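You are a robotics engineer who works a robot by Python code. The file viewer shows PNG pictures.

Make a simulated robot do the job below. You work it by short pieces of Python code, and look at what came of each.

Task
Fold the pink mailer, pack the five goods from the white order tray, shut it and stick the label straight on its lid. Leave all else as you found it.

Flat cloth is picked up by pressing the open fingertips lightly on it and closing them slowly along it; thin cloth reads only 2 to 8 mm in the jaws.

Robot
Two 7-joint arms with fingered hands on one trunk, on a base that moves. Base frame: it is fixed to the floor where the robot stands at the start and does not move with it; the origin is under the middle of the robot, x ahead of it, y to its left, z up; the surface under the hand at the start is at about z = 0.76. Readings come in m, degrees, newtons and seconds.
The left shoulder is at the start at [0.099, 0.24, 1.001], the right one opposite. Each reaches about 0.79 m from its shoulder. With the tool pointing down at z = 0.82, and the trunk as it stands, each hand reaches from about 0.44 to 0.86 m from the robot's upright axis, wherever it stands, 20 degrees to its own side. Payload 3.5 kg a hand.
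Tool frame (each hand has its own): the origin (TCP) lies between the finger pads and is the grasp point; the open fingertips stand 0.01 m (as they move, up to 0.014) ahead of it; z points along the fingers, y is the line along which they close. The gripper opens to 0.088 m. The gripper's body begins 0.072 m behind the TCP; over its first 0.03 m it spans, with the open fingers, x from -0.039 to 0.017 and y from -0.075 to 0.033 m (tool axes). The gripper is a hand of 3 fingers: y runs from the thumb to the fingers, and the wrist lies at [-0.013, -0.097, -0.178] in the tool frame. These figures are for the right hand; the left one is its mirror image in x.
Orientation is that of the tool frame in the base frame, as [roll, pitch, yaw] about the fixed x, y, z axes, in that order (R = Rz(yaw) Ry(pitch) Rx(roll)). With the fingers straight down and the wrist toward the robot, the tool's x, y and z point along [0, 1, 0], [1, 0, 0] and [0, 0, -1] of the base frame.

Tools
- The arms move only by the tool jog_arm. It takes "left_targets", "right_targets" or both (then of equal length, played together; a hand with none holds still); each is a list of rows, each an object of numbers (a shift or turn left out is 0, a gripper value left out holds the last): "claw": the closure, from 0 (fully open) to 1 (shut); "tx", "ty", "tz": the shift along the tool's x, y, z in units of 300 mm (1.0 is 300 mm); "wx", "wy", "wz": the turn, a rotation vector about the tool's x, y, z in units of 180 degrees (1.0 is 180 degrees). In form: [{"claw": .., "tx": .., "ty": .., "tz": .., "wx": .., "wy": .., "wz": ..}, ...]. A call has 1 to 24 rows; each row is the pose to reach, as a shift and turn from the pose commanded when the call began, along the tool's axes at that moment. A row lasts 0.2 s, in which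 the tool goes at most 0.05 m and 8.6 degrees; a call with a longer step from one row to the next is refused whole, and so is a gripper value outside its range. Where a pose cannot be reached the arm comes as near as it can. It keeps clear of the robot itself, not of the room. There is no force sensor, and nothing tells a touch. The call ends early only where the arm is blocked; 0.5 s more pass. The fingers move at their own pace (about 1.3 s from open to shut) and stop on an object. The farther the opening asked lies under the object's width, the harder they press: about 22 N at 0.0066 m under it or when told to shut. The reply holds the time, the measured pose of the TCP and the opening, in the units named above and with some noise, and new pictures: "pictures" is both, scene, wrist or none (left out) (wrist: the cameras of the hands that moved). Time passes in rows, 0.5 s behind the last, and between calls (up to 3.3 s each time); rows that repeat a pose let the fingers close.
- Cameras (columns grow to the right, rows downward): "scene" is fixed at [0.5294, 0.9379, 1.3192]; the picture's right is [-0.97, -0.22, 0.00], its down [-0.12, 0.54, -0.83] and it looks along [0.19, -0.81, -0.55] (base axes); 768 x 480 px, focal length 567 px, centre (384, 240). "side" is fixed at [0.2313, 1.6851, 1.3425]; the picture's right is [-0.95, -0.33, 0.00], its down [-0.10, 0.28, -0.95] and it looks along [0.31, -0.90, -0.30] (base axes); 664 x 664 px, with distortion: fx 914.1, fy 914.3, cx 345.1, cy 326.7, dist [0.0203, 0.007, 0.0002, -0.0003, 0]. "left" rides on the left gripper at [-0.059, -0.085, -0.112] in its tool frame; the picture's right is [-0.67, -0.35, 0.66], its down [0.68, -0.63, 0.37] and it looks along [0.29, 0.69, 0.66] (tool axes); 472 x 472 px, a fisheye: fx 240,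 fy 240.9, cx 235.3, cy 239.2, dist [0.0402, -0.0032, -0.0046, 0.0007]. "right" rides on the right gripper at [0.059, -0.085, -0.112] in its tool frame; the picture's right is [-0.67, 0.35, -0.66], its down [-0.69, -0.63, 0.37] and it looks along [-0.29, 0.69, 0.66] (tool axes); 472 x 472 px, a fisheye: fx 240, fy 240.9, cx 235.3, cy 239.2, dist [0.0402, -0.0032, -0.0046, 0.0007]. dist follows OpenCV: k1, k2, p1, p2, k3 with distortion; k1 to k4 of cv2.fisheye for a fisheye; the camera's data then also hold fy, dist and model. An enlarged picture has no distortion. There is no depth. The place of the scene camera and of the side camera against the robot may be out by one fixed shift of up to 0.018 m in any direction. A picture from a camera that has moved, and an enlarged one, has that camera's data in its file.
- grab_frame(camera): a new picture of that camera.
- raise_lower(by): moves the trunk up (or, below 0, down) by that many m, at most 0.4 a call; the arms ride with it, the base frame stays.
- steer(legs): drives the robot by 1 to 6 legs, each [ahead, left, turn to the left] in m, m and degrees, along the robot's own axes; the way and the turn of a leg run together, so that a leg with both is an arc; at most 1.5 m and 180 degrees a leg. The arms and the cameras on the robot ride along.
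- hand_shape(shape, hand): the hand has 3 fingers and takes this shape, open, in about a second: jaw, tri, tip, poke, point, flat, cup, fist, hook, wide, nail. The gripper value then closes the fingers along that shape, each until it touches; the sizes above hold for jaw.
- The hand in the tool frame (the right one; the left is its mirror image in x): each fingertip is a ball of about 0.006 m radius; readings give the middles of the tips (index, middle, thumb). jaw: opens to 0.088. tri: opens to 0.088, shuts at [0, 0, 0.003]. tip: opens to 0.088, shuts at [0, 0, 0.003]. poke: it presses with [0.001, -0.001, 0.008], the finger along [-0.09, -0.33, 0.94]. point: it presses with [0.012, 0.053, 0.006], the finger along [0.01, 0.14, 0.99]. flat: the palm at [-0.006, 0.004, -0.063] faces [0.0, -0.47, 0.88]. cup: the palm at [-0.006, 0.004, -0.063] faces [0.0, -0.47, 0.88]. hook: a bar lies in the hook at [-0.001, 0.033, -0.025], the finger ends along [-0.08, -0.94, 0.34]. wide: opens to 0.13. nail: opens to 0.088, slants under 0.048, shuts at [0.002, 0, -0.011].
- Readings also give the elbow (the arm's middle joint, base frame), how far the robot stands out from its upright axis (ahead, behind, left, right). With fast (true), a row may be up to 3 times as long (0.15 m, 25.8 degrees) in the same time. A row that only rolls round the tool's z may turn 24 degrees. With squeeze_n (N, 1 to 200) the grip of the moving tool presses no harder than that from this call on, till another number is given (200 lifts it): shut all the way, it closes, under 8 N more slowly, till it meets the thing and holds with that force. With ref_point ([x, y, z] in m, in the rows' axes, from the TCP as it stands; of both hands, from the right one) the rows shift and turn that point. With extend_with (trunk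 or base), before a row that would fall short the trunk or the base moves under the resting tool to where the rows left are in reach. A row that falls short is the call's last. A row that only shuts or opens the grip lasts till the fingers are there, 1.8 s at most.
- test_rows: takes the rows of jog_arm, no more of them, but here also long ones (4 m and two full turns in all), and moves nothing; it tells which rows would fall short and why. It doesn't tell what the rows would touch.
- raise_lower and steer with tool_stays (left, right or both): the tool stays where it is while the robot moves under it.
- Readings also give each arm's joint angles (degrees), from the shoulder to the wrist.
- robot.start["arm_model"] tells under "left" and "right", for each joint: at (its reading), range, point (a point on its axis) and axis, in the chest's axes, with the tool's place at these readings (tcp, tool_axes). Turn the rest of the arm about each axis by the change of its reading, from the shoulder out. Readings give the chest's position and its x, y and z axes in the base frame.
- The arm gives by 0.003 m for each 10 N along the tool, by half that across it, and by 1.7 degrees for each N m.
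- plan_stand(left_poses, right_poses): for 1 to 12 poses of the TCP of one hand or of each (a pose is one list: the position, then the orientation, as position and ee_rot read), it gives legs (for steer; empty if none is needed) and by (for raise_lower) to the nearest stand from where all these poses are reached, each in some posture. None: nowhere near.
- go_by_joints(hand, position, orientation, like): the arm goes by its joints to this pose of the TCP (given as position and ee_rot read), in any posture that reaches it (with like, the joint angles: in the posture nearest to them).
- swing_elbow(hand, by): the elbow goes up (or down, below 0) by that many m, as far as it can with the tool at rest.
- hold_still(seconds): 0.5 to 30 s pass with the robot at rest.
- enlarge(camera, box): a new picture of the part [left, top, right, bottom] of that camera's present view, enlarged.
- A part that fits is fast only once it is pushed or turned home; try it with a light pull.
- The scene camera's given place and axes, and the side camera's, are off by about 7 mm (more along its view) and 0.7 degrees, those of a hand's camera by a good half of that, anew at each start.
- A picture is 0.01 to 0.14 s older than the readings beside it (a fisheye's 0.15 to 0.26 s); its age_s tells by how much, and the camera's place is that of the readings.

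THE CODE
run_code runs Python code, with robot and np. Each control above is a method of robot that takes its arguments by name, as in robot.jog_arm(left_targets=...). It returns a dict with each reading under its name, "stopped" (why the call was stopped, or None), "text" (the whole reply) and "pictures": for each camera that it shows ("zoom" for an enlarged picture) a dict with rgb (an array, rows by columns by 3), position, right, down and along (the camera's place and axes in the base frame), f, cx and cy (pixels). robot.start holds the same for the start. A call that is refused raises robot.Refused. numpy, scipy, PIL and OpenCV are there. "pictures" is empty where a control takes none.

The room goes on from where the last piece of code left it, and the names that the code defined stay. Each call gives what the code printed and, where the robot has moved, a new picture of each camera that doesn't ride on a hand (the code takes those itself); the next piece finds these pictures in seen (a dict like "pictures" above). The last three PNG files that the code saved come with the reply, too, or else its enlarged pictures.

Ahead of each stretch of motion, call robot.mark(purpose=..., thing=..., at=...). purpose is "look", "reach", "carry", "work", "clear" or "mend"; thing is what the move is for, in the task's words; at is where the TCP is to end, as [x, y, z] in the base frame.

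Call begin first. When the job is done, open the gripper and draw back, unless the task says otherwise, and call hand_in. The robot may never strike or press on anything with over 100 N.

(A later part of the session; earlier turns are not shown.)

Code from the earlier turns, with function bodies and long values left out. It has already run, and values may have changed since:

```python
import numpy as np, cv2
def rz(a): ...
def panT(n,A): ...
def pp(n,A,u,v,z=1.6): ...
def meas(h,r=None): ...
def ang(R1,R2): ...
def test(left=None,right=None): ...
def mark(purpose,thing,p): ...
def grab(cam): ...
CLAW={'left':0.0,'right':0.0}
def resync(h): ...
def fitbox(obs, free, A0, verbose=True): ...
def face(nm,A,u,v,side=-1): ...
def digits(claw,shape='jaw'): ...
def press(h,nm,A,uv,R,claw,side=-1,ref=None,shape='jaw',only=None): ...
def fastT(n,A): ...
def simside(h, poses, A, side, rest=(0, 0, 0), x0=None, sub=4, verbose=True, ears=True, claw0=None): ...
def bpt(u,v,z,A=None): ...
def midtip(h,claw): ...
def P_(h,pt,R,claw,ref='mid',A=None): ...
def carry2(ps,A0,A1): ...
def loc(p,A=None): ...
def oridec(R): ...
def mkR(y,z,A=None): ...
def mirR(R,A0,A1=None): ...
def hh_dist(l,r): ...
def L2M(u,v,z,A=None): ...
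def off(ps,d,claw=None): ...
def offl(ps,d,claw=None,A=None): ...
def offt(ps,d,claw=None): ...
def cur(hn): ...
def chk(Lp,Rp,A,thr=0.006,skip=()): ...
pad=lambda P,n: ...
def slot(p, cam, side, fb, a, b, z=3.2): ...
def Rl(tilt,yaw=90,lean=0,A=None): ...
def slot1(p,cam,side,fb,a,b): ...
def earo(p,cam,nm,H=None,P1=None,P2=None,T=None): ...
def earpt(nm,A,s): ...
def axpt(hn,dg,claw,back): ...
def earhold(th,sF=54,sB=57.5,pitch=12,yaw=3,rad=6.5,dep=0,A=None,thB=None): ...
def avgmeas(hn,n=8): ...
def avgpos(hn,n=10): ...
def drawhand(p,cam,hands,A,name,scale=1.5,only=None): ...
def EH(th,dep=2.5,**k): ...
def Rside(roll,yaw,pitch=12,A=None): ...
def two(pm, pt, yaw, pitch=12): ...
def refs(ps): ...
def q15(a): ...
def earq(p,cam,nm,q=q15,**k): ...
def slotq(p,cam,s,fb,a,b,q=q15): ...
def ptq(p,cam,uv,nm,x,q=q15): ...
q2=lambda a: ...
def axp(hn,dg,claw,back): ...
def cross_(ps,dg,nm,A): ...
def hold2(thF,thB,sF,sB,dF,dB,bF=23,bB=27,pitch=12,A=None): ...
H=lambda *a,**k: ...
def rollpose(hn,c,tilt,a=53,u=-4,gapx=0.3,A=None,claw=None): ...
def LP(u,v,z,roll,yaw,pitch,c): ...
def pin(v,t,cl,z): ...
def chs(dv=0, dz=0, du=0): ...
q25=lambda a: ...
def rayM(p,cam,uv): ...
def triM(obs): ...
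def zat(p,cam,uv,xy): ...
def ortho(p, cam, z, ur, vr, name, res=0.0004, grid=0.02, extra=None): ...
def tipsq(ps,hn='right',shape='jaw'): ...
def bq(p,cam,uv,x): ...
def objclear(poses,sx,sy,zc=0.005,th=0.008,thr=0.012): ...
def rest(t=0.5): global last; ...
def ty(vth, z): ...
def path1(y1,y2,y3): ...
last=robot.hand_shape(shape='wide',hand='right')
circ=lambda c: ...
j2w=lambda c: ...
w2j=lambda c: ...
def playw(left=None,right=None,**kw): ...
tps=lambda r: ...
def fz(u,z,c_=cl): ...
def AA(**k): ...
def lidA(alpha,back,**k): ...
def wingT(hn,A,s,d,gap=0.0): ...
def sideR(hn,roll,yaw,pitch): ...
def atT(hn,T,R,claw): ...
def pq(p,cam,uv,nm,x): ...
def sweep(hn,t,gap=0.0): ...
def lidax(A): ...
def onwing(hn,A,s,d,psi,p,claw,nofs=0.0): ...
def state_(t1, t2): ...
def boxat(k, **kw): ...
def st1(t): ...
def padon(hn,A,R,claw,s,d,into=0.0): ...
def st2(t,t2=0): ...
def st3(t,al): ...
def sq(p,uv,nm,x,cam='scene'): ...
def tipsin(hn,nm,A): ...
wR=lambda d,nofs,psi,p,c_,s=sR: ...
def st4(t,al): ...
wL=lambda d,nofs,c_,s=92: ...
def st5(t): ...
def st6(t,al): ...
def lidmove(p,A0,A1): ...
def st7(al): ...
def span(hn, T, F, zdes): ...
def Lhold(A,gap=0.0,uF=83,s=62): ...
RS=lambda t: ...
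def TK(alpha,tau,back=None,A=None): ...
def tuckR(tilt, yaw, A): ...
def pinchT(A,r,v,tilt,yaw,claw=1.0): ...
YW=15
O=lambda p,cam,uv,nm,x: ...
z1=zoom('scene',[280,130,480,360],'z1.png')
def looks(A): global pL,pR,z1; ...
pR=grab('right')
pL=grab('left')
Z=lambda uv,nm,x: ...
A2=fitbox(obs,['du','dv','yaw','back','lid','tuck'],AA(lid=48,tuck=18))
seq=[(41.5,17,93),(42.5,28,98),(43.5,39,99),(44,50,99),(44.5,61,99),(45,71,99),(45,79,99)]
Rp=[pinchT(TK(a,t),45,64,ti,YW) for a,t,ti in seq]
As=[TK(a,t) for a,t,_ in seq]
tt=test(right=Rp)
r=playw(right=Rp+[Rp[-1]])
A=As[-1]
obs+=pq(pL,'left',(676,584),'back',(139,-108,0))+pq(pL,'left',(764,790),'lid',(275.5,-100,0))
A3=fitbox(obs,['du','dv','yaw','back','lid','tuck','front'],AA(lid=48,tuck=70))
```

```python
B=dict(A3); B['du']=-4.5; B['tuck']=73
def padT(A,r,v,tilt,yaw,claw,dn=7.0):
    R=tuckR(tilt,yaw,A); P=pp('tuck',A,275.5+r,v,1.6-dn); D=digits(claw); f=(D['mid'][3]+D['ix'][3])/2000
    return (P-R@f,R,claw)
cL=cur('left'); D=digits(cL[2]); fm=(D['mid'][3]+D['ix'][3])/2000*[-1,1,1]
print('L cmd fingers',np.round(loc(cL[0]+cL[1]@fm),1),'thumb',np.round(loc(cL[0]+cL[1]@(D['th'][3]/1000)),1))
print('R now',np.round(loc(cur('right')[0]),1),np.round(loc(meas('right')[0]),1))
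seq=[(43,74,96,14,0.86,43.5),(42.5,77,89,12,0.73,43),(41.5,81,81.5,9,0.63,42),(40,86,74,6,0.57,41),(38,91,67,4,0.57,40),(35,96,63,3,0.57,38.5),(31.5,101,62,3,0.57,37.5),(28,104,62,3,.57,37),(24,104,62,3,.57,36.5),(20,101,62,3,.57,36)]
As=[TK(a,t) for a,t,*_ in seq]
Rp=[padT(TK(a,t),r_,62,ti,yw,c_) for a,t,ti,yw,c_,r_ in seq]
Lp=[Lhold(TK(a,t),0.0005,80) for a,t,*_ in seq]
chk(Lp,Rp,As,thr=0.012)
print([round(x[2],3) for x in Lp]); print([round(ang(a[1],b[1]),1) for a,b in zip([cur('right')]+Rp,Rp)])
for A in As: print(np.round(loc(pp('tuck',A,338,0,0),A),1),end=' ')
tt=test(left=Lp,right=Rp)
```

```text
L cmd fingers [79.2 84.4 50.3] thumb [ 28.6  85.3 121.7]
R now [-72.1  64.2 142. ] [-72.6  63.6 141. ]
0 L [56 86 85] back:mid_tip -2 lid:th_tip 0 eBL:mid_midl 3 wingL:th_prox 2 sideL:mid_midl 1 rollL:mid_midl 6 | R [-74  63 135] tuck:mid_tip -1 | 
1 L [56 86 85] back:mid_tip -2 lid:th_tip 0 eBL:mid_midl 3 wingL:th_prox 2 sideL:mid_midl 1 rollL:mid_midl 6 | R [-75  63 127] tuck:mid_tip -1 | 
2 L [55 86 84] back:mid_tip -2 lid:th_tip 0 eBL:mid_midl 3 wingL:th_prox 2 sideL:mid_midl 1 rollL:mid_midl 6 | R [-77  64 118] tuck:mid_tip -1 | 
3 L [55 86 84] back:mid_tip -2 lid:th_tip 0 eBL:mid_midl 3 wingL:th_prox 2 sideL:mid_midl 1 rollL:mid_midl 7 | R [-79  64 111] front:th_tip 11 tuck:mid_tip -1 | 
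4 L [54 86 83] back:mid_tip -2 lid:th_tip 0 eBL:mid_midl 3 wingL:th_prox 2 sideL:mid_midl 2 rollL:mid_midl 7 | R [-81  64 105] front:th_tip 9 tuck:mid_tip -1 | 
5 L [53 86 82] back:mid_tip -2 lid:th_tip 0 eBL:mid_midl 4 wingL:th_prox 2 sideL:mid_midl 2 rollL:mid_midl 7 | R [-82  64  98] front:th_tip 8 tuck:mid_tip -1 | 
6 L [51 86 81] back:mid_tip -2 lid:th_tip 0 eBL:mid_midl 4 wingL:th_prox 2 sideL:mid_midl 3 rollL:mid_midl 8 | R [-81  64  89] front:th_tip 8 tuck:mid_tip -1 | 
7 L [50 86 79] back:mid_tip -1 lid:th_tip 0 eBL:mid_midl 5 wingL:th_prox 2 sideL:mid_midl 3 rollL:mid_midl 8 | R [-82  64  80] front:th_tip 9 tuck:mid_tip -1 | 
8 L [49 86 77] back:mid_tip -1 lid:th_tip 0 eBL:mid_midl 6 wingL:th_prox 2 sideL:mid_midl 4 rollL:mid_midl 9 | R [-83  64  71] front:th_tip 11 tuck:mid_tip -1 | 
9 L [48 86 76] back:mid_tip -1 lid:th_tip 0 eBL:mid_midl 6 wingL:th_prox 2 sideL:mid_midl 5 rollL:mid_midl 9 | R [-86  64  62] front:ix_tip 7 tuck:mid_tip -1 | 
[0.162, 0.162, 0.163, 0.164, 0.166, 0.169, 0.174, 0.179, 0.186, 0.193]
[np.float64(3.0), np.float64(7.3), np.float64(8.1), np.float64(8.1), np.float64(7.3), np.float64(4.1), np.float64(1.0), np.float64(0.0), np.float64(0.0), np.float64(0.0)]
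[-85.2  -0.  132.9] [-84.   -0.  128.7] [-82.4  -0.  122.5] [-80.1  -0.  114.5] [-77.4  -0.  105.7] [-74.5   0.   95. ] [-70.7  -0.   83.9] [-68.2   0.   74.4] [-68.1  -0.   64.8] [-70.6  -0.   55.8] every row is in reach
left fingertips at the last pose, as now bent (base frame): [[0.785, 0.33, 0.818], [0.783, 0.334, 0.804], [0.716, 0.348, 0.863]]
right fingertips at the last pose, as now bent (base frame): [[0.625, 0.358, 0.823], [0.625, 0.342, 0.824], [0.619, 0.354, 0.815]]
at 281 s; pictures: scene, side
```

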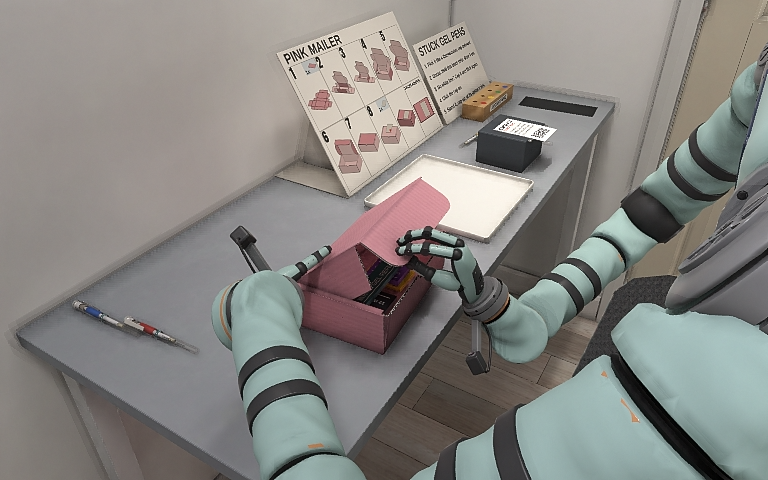

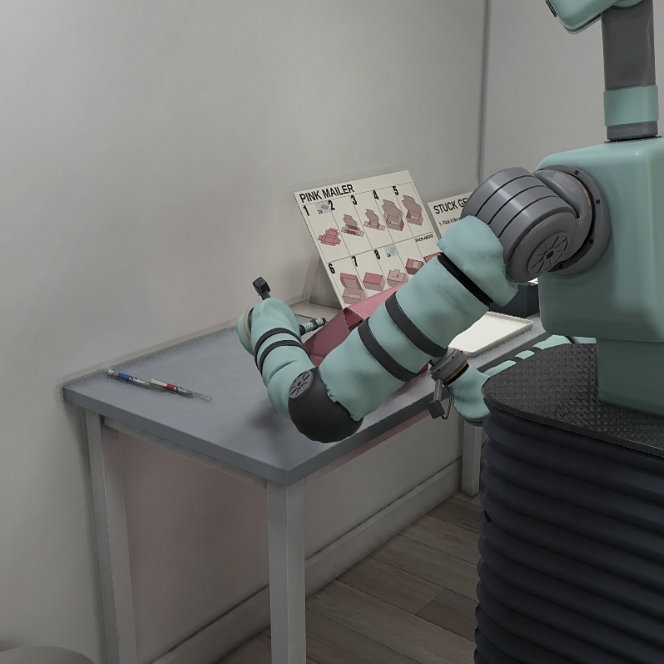

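```python
def Lh2(A,gap=0.0005,uF=80,s=63,claw=None):
    claw=CLAW['left'] if claw is None else claw
    Tp,n=face('lid',A,139+s,85,side=-1); T=Tp+n*(0.0062+gap)
    zs=np.linspace(25,65,81); cs=[span('left',T,bpt(uF,84.4,z,A),rz(A['yaw'])@np.array([0.05,-1,-0.2]))[2] for z in zs]
    z=zs[np.argmin(np.abs(np.array(cs)-claw))]
    ps=span('left',T,bpt(uF,84.4,z,A),rz(A['yaw'])@np.array([0.05,-1,-0.2])); return (ps[0],ps[1],claw)
Lp=[Lh2(A) for A in As]
print([np.round(loc(x[0]+x[1]@fm),1).tolist() for x in Lp])
mark('work','pink mailer tuck flap (push in)',Rp[6][0])
r=playw(left=Lp[:7]+[Lp[6]],right=Rp[:7]+[Rp[6]])
A=As[6]
print(r['stopped'],tipsin('right','tuck',A),tipsin('left','lid',A))
looks(A)
```

```text
[[80.1, 84.4, 48.9], [79.9, 84.4, 48.6], [80.0, 84.4, 48.5], [80.0, 84.4, 48.5], [80.1, 84.4, 48.4], [80.0, 84.4, 48.0], [79.9, 84.4, 47.1], [80.0, 84.4, 46.5], [80.0, 84.4, 45.5], [80.0, 84.4, 44.0]]
left p [35.9 38.2 81.6] dev [ 0.6 -0.8  2.2] rot dev 0.4 w 0.0779 q [34.3, 31.7, -31.0, 89.5, 82.8, -46.7, 103.0] elb [-0.3   0.36  0.15] 
    tips [[68.6, 36.8, 55.4], [58.7, 38.6, 45.5], [4.2, 31.7, 112.6]]
right p [-91.7   0.1  86.8] dev [ 1.4 -0.  -2. ] rot dev 0.2 w 0.0378 q [19.8, 19.9, -65.6, 108.2, -59.5, -74.8, 112.4] elb [-0.38 -0.32  0.09] 
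    tips [[-79.4, 7.1, 105.9], [-76.4, -6.5, 107.8], [-102.6, 0.1, 62.6]]
None [[40.6, 69.1, -5.7], [38.3, 55.2, -5.1], [89.4, 65.0, -12.9]] [[-20.5, 80.3, 5.3], [-17.4, 83.3, 18.8], [64.5, 83.2, -9.7]]
at 283 s; pictures: scene, side, r.png, l.png, z1.png
```

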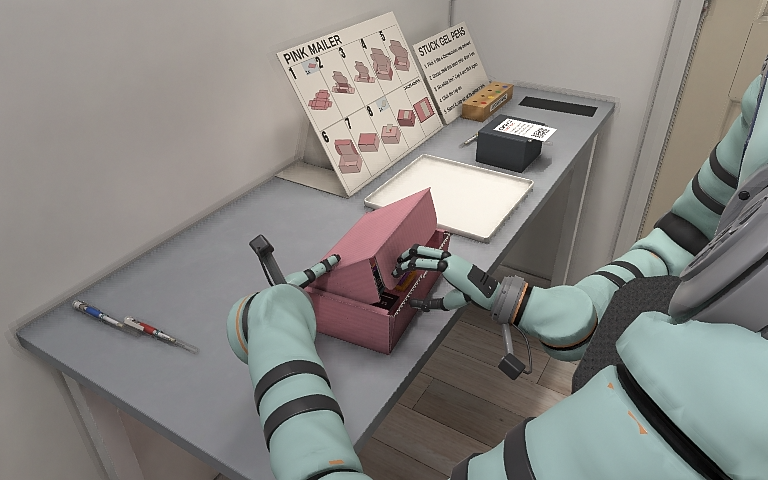

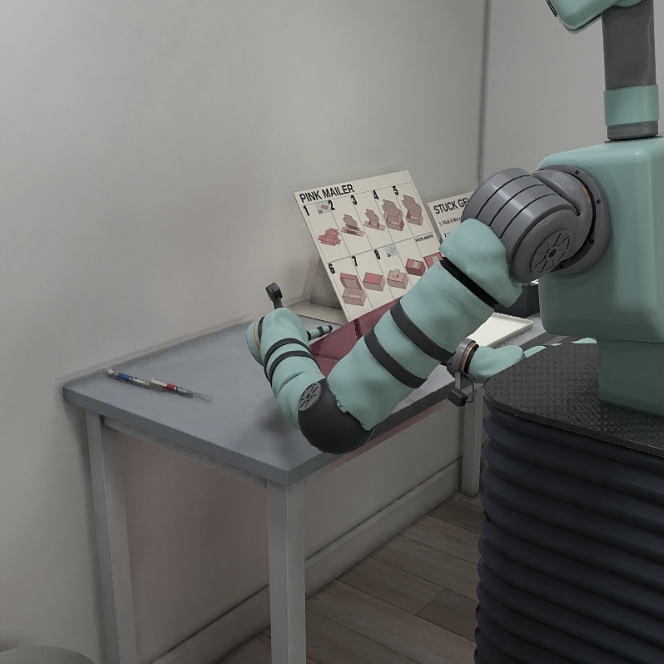

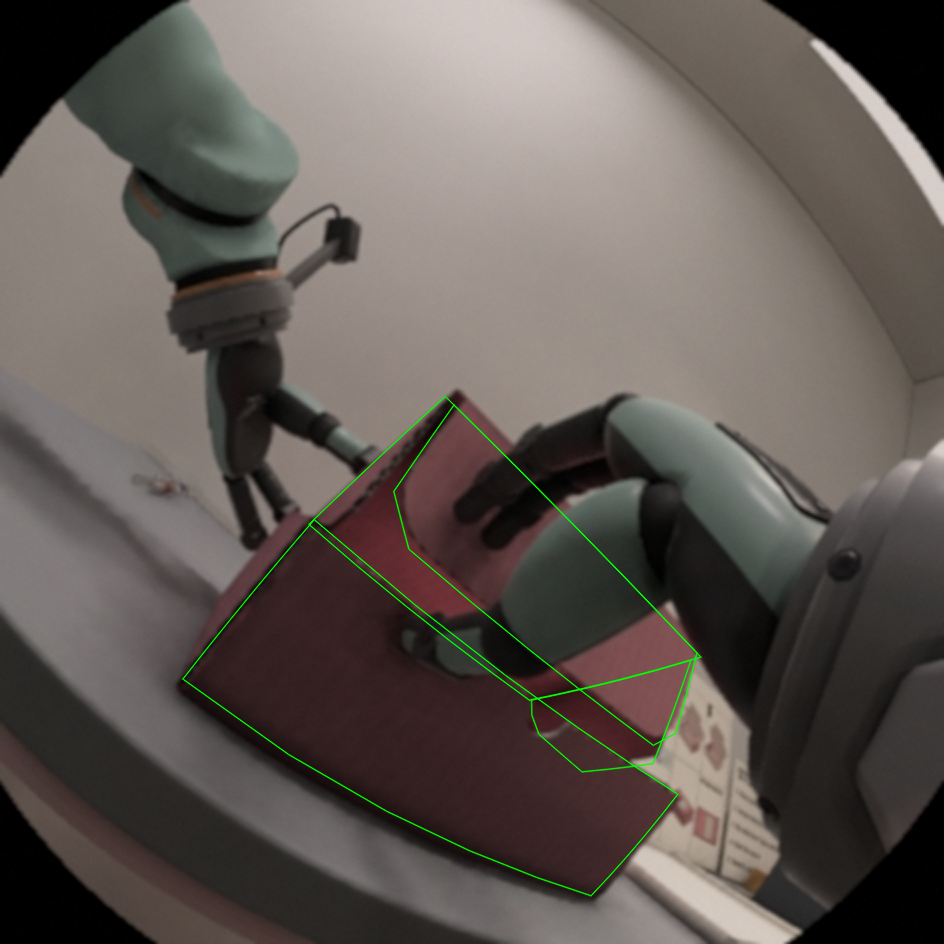

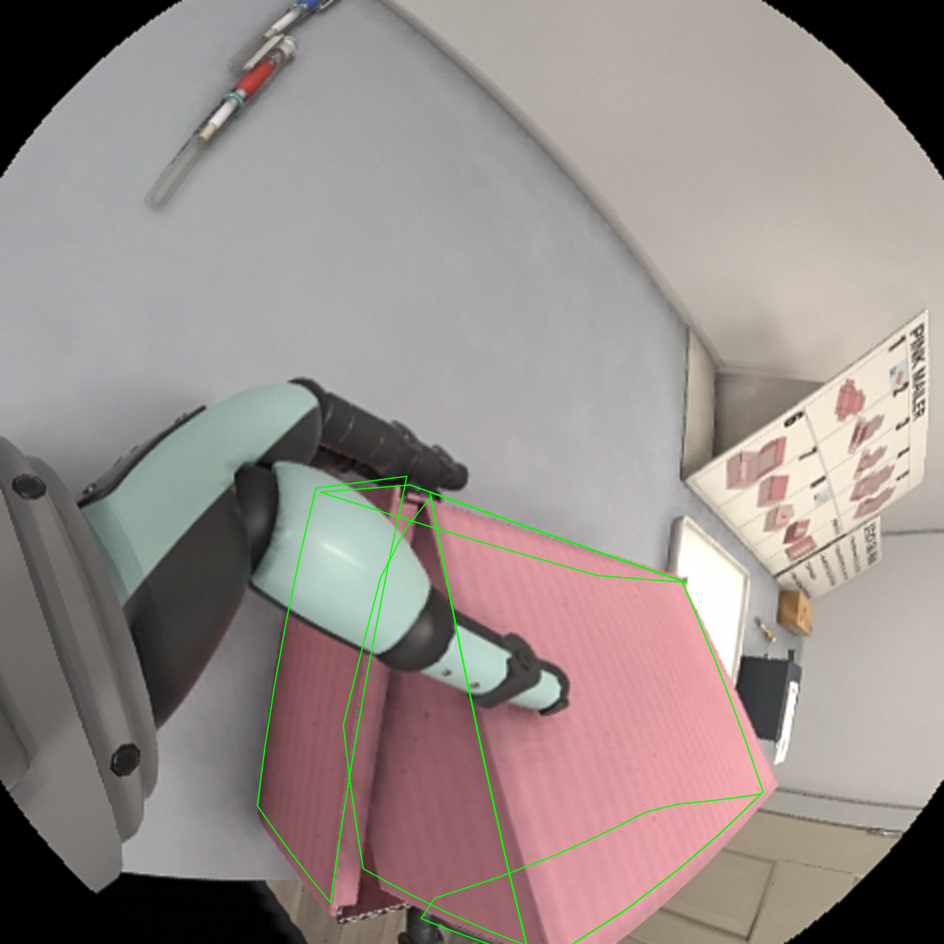

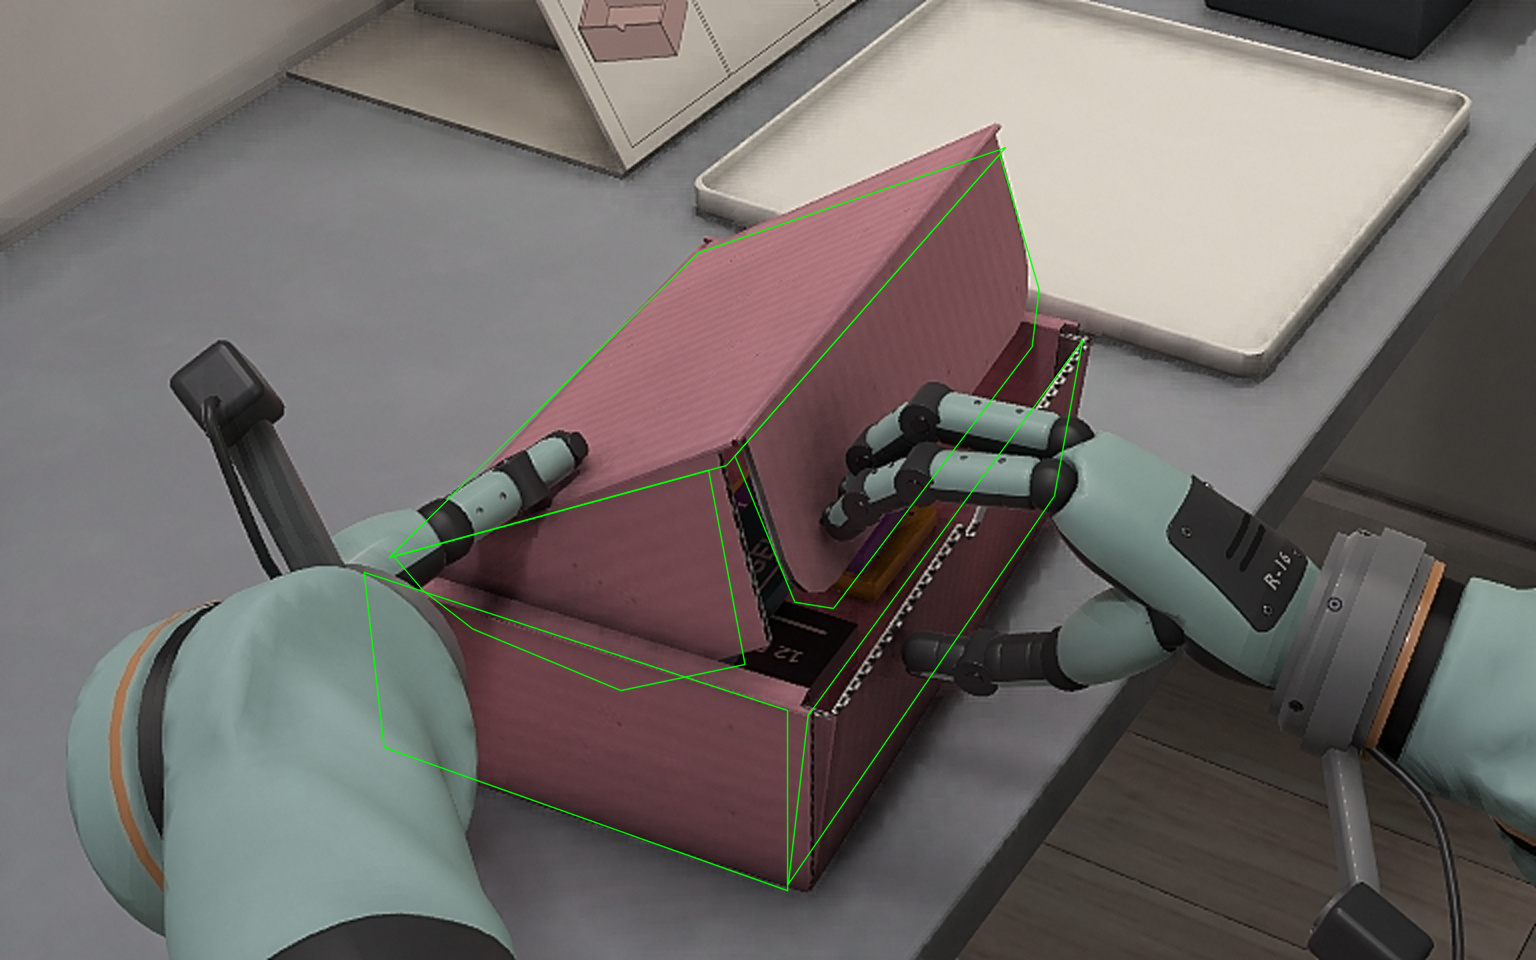

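```python
obs=Z((735,445),'lid',(275.5,100,0))+Z((998,126),'lid',(275.5,-100,0))+Z((768,645),'wingL',(247.5,159,1.6))+Z((812,591),'tuck',(335,85,0))
obs+=Z((833,714),'front',(-138.5,108,1.6))+Z((1088,340),'front',(-138.5,-108,1.6))+Z((809,888),'base',(-70,110,0))+Z((706,241),'back',(139,-108,0))
obs+=pq(pR,'right',(180,688),'front',(-70,108,0))+pq(pR,'right',(678,797),'front',(-138.5,-108,0))+pq(pR,'right',(591,896),'front',(-70,-108,0))+pq(pR,'right',(457,390),'lid',(275.5,100,0))+pq(pR,'right',(660,738),'tuck',(337,-82,0))
obs+=pq(pL,'left',(686,581),'back',(139,-108,0))+pq(pL,'left',(776,783),'lid',(275.5,-100,0))+pq(pL,'left',(341,919),'front',(-138.5,108,1.6))
A4=fitbox(obs,['du','dv','yaw','back','lid','tuck','front'],AA(lid=54,tuck=102))
print('alpha',180-A4['back']-A4['lid'],tipsin('right','tuck',A4),tipsin('left','lid',A4))
looks(A4)
print([np.round(loc(meas('left')[0]+meas('left')[1]@np.array(t),A4),1) for t in last['left_fingertips']])
print([np.round(loc(meas('right')[0]+meas('right')[1]@np.array(t),A4),1) for t in last['right_fingertips']])
print(loc(pp('tuck',A4,338,0,0),A4),loc(pp('front',A4,-138.5,0,3.2),A4),loc(pp('lid',A4,139,0,0),A4))
```

```text
{'du': -6.7, 'dv': -54.6, 'yaw': 8.6, 'front': 84.0, 'eFL': 90, 'eFR': 90, 'back': 91.7, 'dz': 0, 'pitch': 0, 'lid': 54.0, 'eBL': 90, 'wingR': 86.3, 'wingL': 86.3, 'eBR': 90, 'sideR': 90, 'spineR': 90, 'rollR': 90, 'sideL': 90, 'spineL': 90, 'rollL': 90, 'tuck': 109.9} [-0.4 -2.   0.1 -1.3 -1.   1.4  1.   2.5 -0.6  0.4 -0.7 -1.9 -2.1  1.5 -0.8  0.8  3.   1.9  2.3  0.3  2.   0.9  1.7 -1.2 -2.  -0.5 -0.1 -0.4  0.3  1.7 -1.
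  0.8]
alpha 34.3 [[44.7, 71.9, -7.0], [42.6, 57.9, -6.5], [92.6, 68.4, -19.4]] [[-25.3, 79.1, 1.2], [-22.9, 82.3, 14.7], [60.2, 83.7, -9.8]]
[array([88.1, 79.1, 55.4]), array([78.6, 82.3, 45.5]), array([ 23.7,  83.7, 112.6])]
[array([-62.7,  71.9, 105.9]), array([-61.7,  57.9, 107.8]), array([-86.6,  68.4,  62.6])]
[-61.902   0.     87.352] [-75.569  -0.     69.892] [68.855  0.    71.891]
at 283 s; pictures: r.png, l.png, z1.png
```

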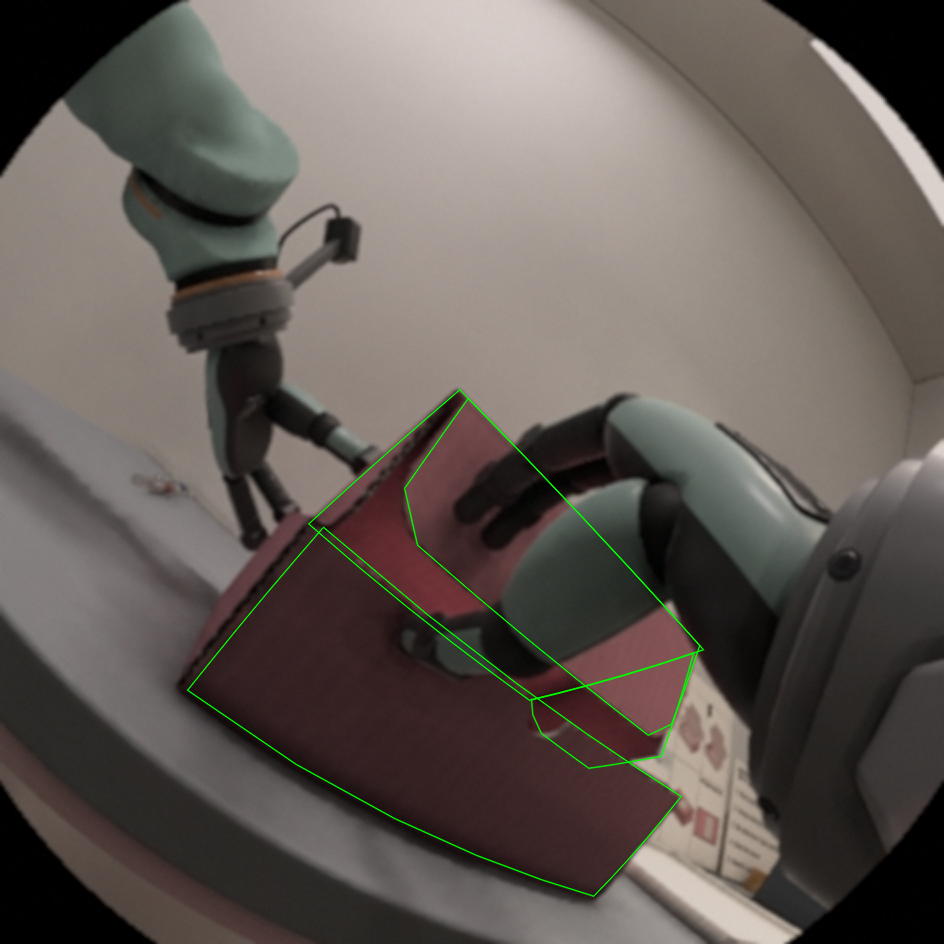

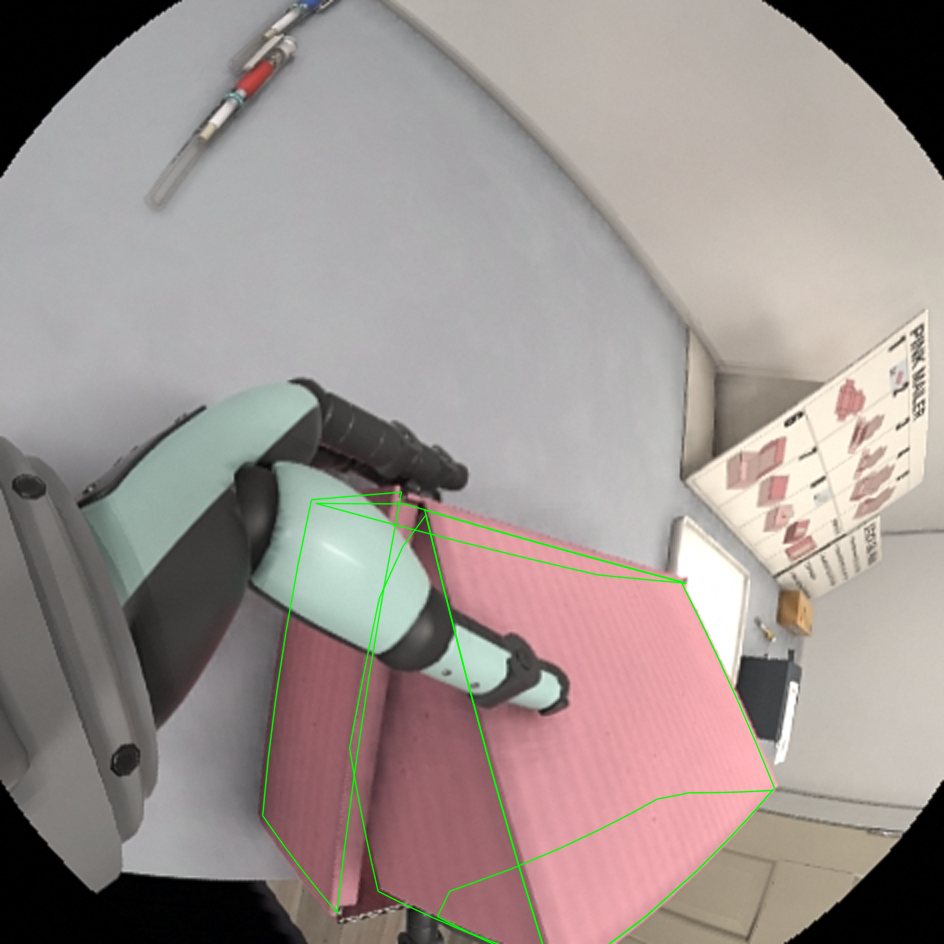

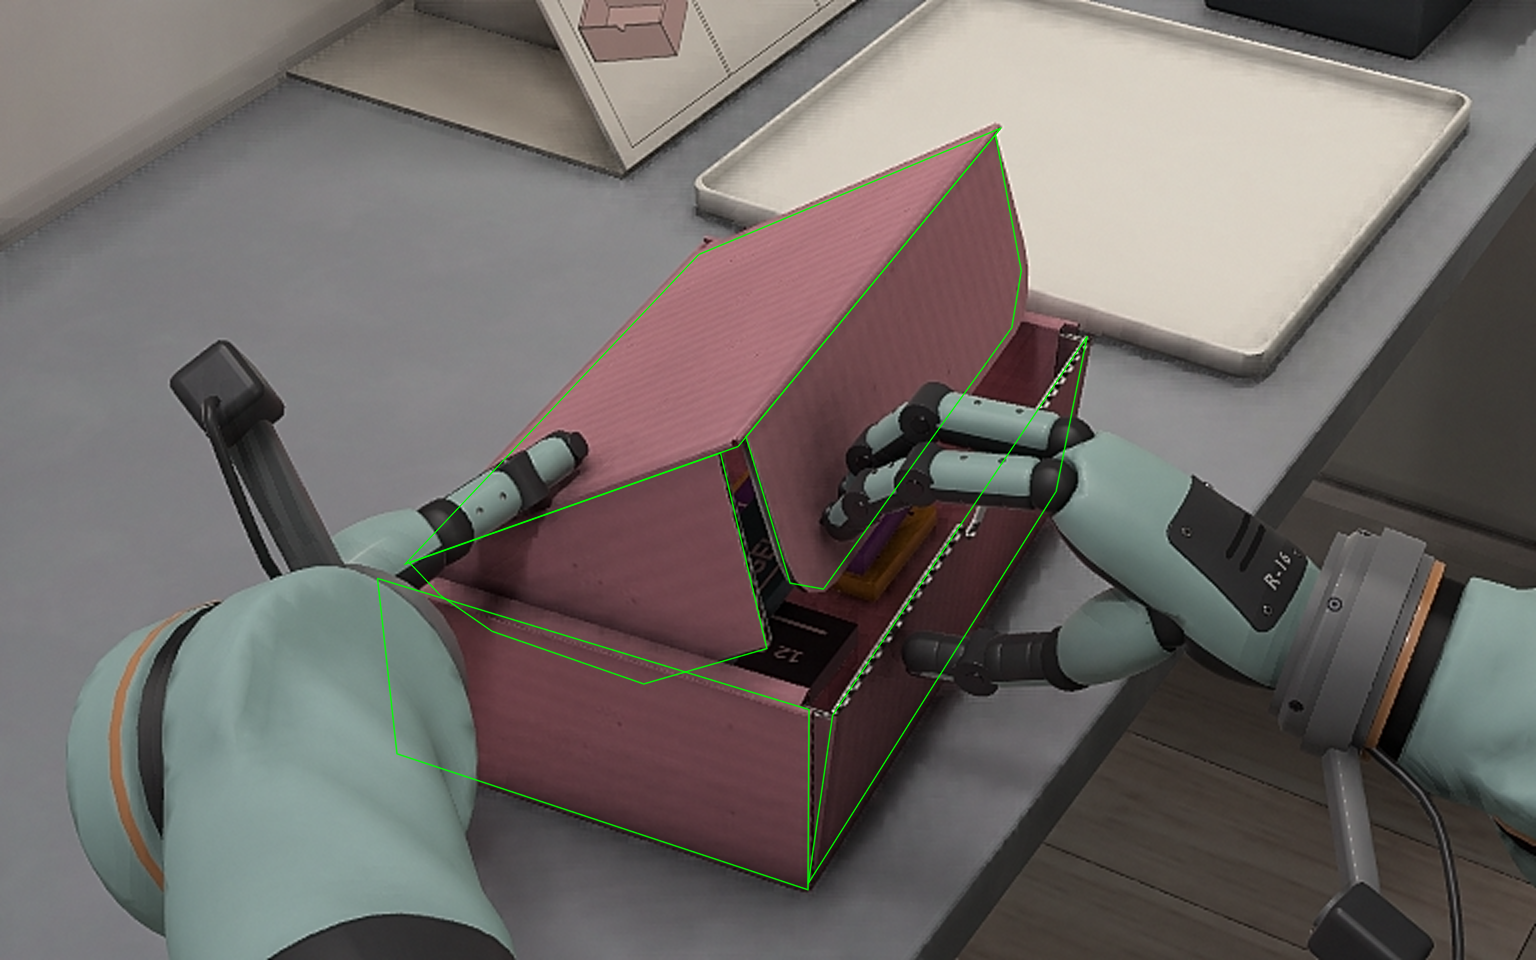

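```python
B=dict(A4); resync('right'); 
def inpan(P,nm,A):
    Rw,tw=panT(nm,A); return (P*1000-tw)@Rw
cL=cur('left'); cR=cur('right')
tl=inpan(cL[0]+cL[1]@(digits(cL[2])['th'][3]/1000),'lid',B); fl=loc(cL[0]+cL[1]@fm)
D=digits(cR[2]); fr_=inpan(cR[0]+cR[1]@((D['mid'][3]+D['ix'][3])/2000),'tuck',B)
print(tl,fl,fr_)
seq=[(31,108),(27.5,106),(24.5,104),(22,102)]
As=[TK(a,t) for a,t in seq]
Rp=[padT(A,fr_[0]-275.5-0.5,fr_[1],62,2,0.57,dn=1.6-fr_[2]) for A in As]
Lp=[Lh2(A,gap=(-tl[2]-6.2)/1000,uF=fl[0]-1,s=tl[0]-139) for A in As]
chk(Lp,Rp,As,thr=0.012); print(np.round(loc(cL[0]),1),np.round(loc(cR[0]),1))
for A in As: print(np.round(loc(pp('tuck',A,338,0,0),A),1),end=' ')
```

```text
[197.573  85.507  -6.822] [84.513 83.332 47.053] [318.703  64.554  -4.644]
0 L [54 87 77] back:mid_tip 2 lid:th_prox 1 eBL:mid_midl 8 wingL:th_prox 2 sideL:mid_midl 6 rollL:mid_midl 11 | R [-79  66  80] front:th_tip 5 tuck:mid_tip -2 | 
1 L [53 87 76] back:mid_tip 3 lid:th_prox 1 eBL:mid_midl 9 wingL:th_prox 2 sideL:mid_midl 6 rollL:mid_midl 11 | R [-82  66  73] front:th_tip 9 tuck:mid_tip -2 | 
2 L [52 87 74] back:mid_tip 3 lid:th_prox 1 eBL:mid_midl 9 wingL:th_prox 2 sideL:mid_midl 7 rollL:mid_midl 12 | R [-84  66  66] front:ix_tip 11 tuck:mid_tip -2 | 
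3 L [51 87 73] back:mid_tip 3 lid:th_prox 1 eBL:mid_midl 9 wingL:th_prox 2 sideL:mid_midl 7 rollL:mid_midl 12 | R [-86  66  60] front:ix_tip 5 tuck:mid_tip -2 | 
[55.5 86.2 79.4] [-75.9  66.8  86.8]
[-64.7  -0.   80.3] [-67.2  -0.   72.7] [-69.2  -0.   66. ] [-71.    0.   60.4]
at 283 s; pictures: none, as the robot has not moved
```

```python
Lp=[Lh2(A,gap=(-tl[2]-6.2)/1000,uF=fl[0]-2,s=tl[0]-139+1.5) for A in As]
mark('work','pink mailer lid and tuck flap (tuck in)',Rp[-1][0])
r=playw(left=Lp+[Lp[-1]],right=Rp+[Rp[-1]])
A=As[-1]
print(r['stopped'],tipsin('right','tuck',A),tipsin('left','lid',A))
looks(A)
```

```text
left p [28.7 36.6 76. ] dev [-1.1 -1.8  2.5] rot dev 0.4 w 0.0737 q [31.5, 30.6, -30.7, 91.4, 75.8, -42.1, 100.0] elb [-0.31  0.36  0.14] 
    tips [[63.8, 36.5, 53.0], [56.3, 39.1, 41.9], [-5.1, 29.3, 104.5]]
right p [-102.5   -2.2   61. ] dev [-0.4 -0.4  0.7] rot dev 0.4 w 0.0378 q [18.2, 20.0, -67.2, 104.1, -63.8, -74.8, 117.3] elb [-0.39 -0.32  0.09] 
    tips [[-89.8, 4.4, 81.5], [-87.1, -8.4, 82.1], [-113.4, -2.6, 36.8]]
None [[42.1, 70.8, -7.5], [41.4, 57.7, -6.9], [90.4, 67.4, -23.7]] [[-20.8, 79.5, 10.5], [-18.5, 83.3, 23.5], [62.7, 82.8, -11.3]]
at 285 s; pictures: scene, side, r.png, l.png, z1.png
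```

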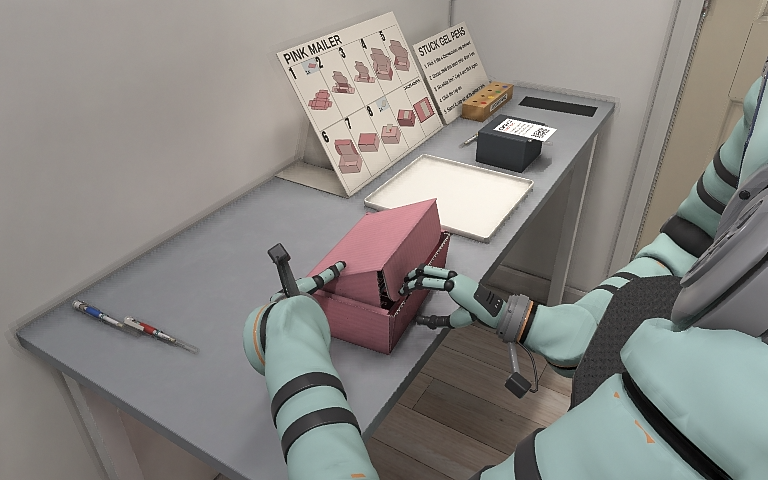

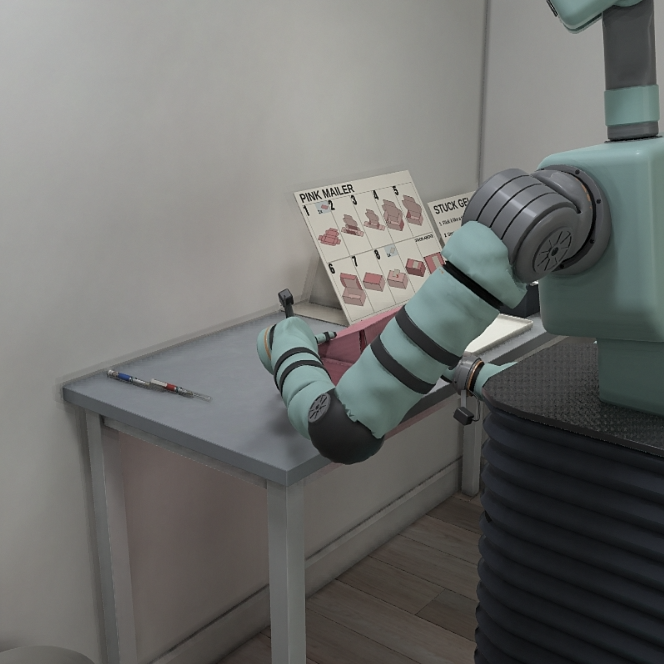

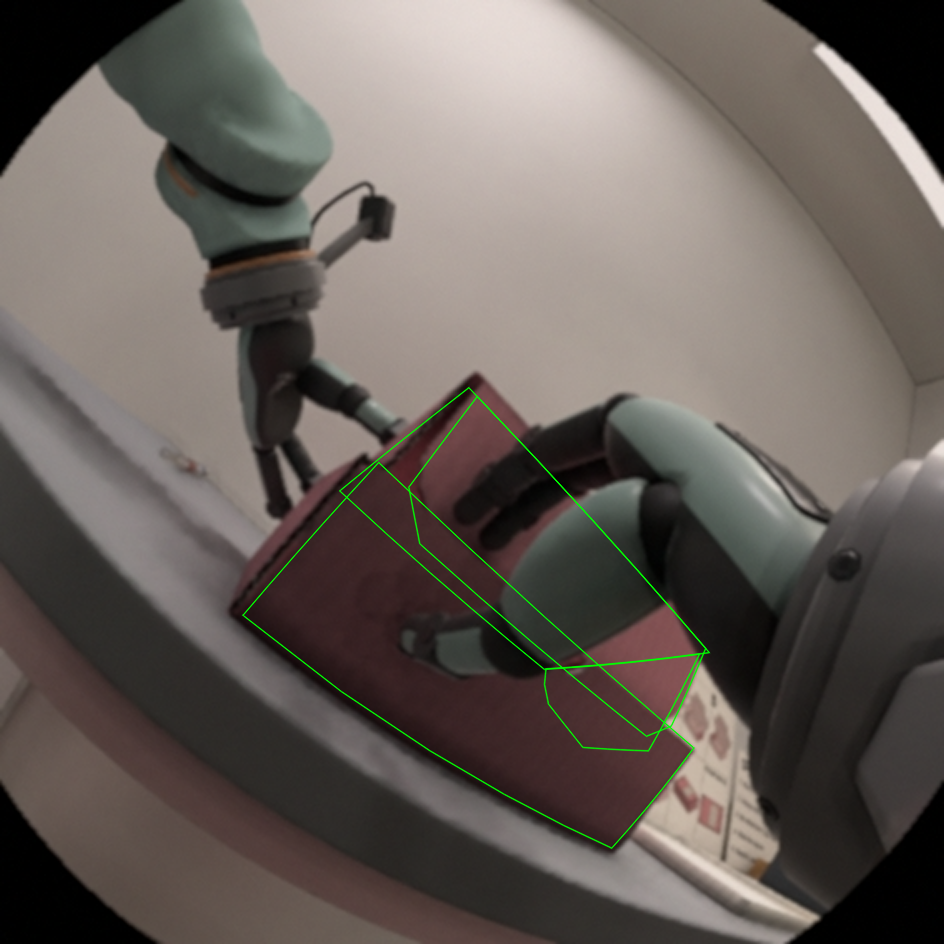

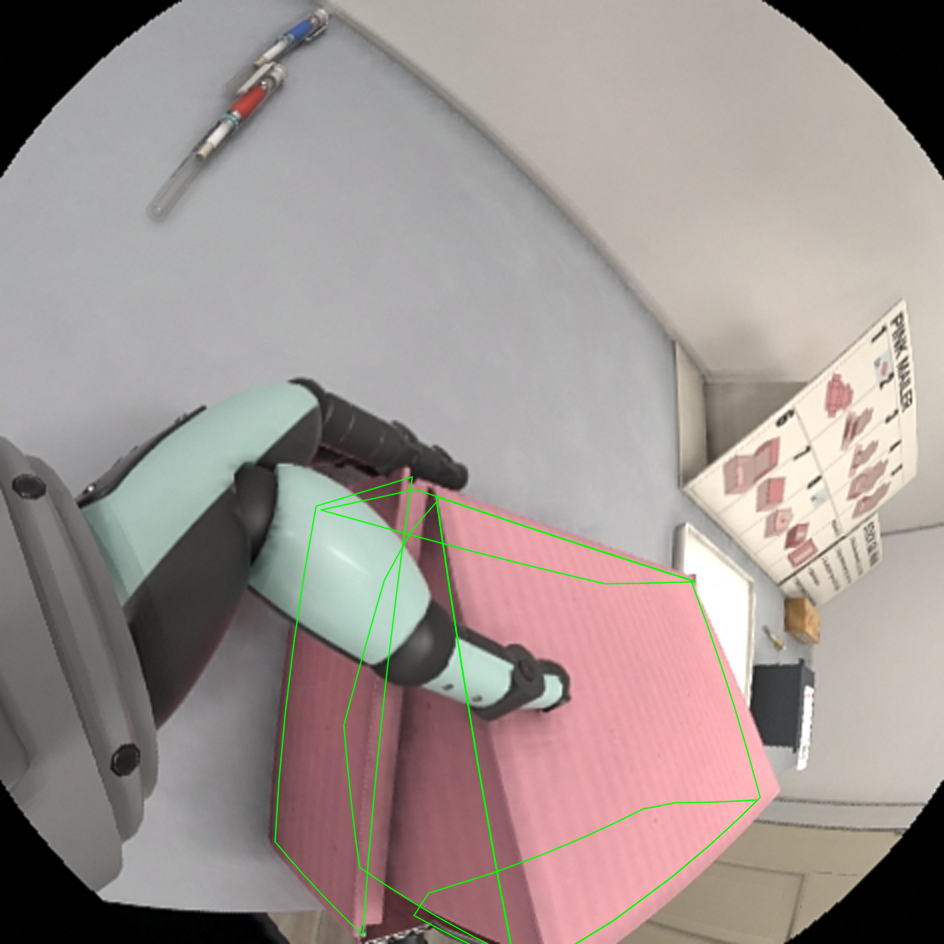

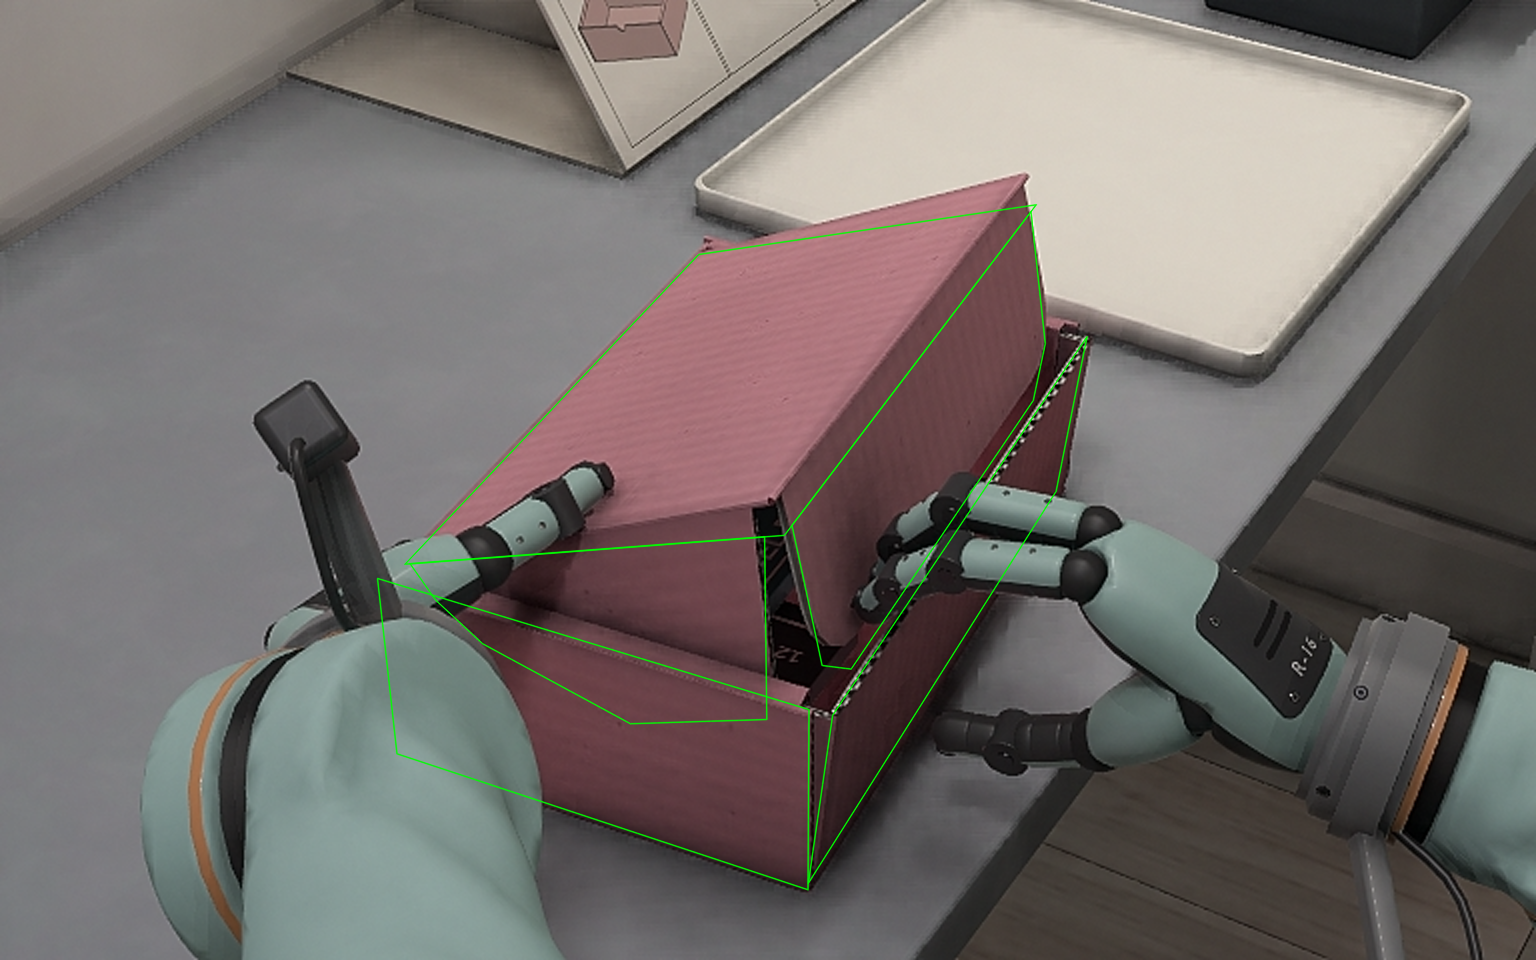

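```python
As=[TK(18.5,102),TK(15,101)]
Lp=[Lh2(A,gap=(-tl[2]-6.2)/1000,uF=fl[0]-2,s=tl[0]-139+3) for A in As]
Rp=[offl(cur('right'),[0,0,-3]),offl(cur('right'),[-0.5,0,-3.5])]
chk(Lp,Rp,As,thr=0.012)
mark('work','pink mailer lid (press down)',Lp[-1][0])
r=playw(left=Lp+[Lp[-1]],right=Rp+[Rp[-1]])
A=TK(19,100)
print(r['stopped'],tipsin('right','tuck',A),tipsin('left','lid',A))
looks(A)
```

```text
0 L [48 86 73] back:mid_tip 2 lid:th_prox 1 eBL:mid_midl 9 wingL:th_prox 2 sideL:mid_midl 7 rollL:mid_midl 12 | R [-86  66  57] front:ix_tip 2 tuck:mid_tip -2 | 
1 L [48 86 70] back:mid_tip 3 lid:th_prox 1 eBL:mid_midl 9 wingL:th_prox 2 sideL:mid_midl 7 rollL:mid_midl 12 | R [-87  66  57] front:ix_tip 1 tuck:mid_tip -1 | 
left p [28.3 36.7 73.5] dev [ 1.  -1.3  3. ] rot dev 0.7 w 0.0784 q [30.5, 30.3, -30.8, 91.2, 75.1, -38.6, 93.5] elb [-0.32  0.35  0.14] 
    tips [[65.3, 36.4, 53.6], [59.9, 38.3, 41.5], [-7.4, 28.2, 99.5]]
right p [-102.7   -2.4   55.6] dev [-0.1 -0.5 -1.2] rot dev 0.4 w 0.0377 q [18.2, 19.8, -67.2, 103.3, -64.2, -74.8, 117.9] elb [-0.39 -0.32  0.09] 
    tips [[-89.3, 4.9, 76.2], [-87.3, -8.6, 76.7], [-113.6, -2.8, 31.4]]
None [[40.1, 71.2, -5.5], [39.7, 57.6, -5.6], [88.3, 67.2, -23.3]] [[-21.4, 79.2, 10.6], [-20.6, 81.9, 23.7], [62.6, 82.0, -9.1]]
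at 286 s; pictures: scene, side, r.png, l.png, z1.png
```

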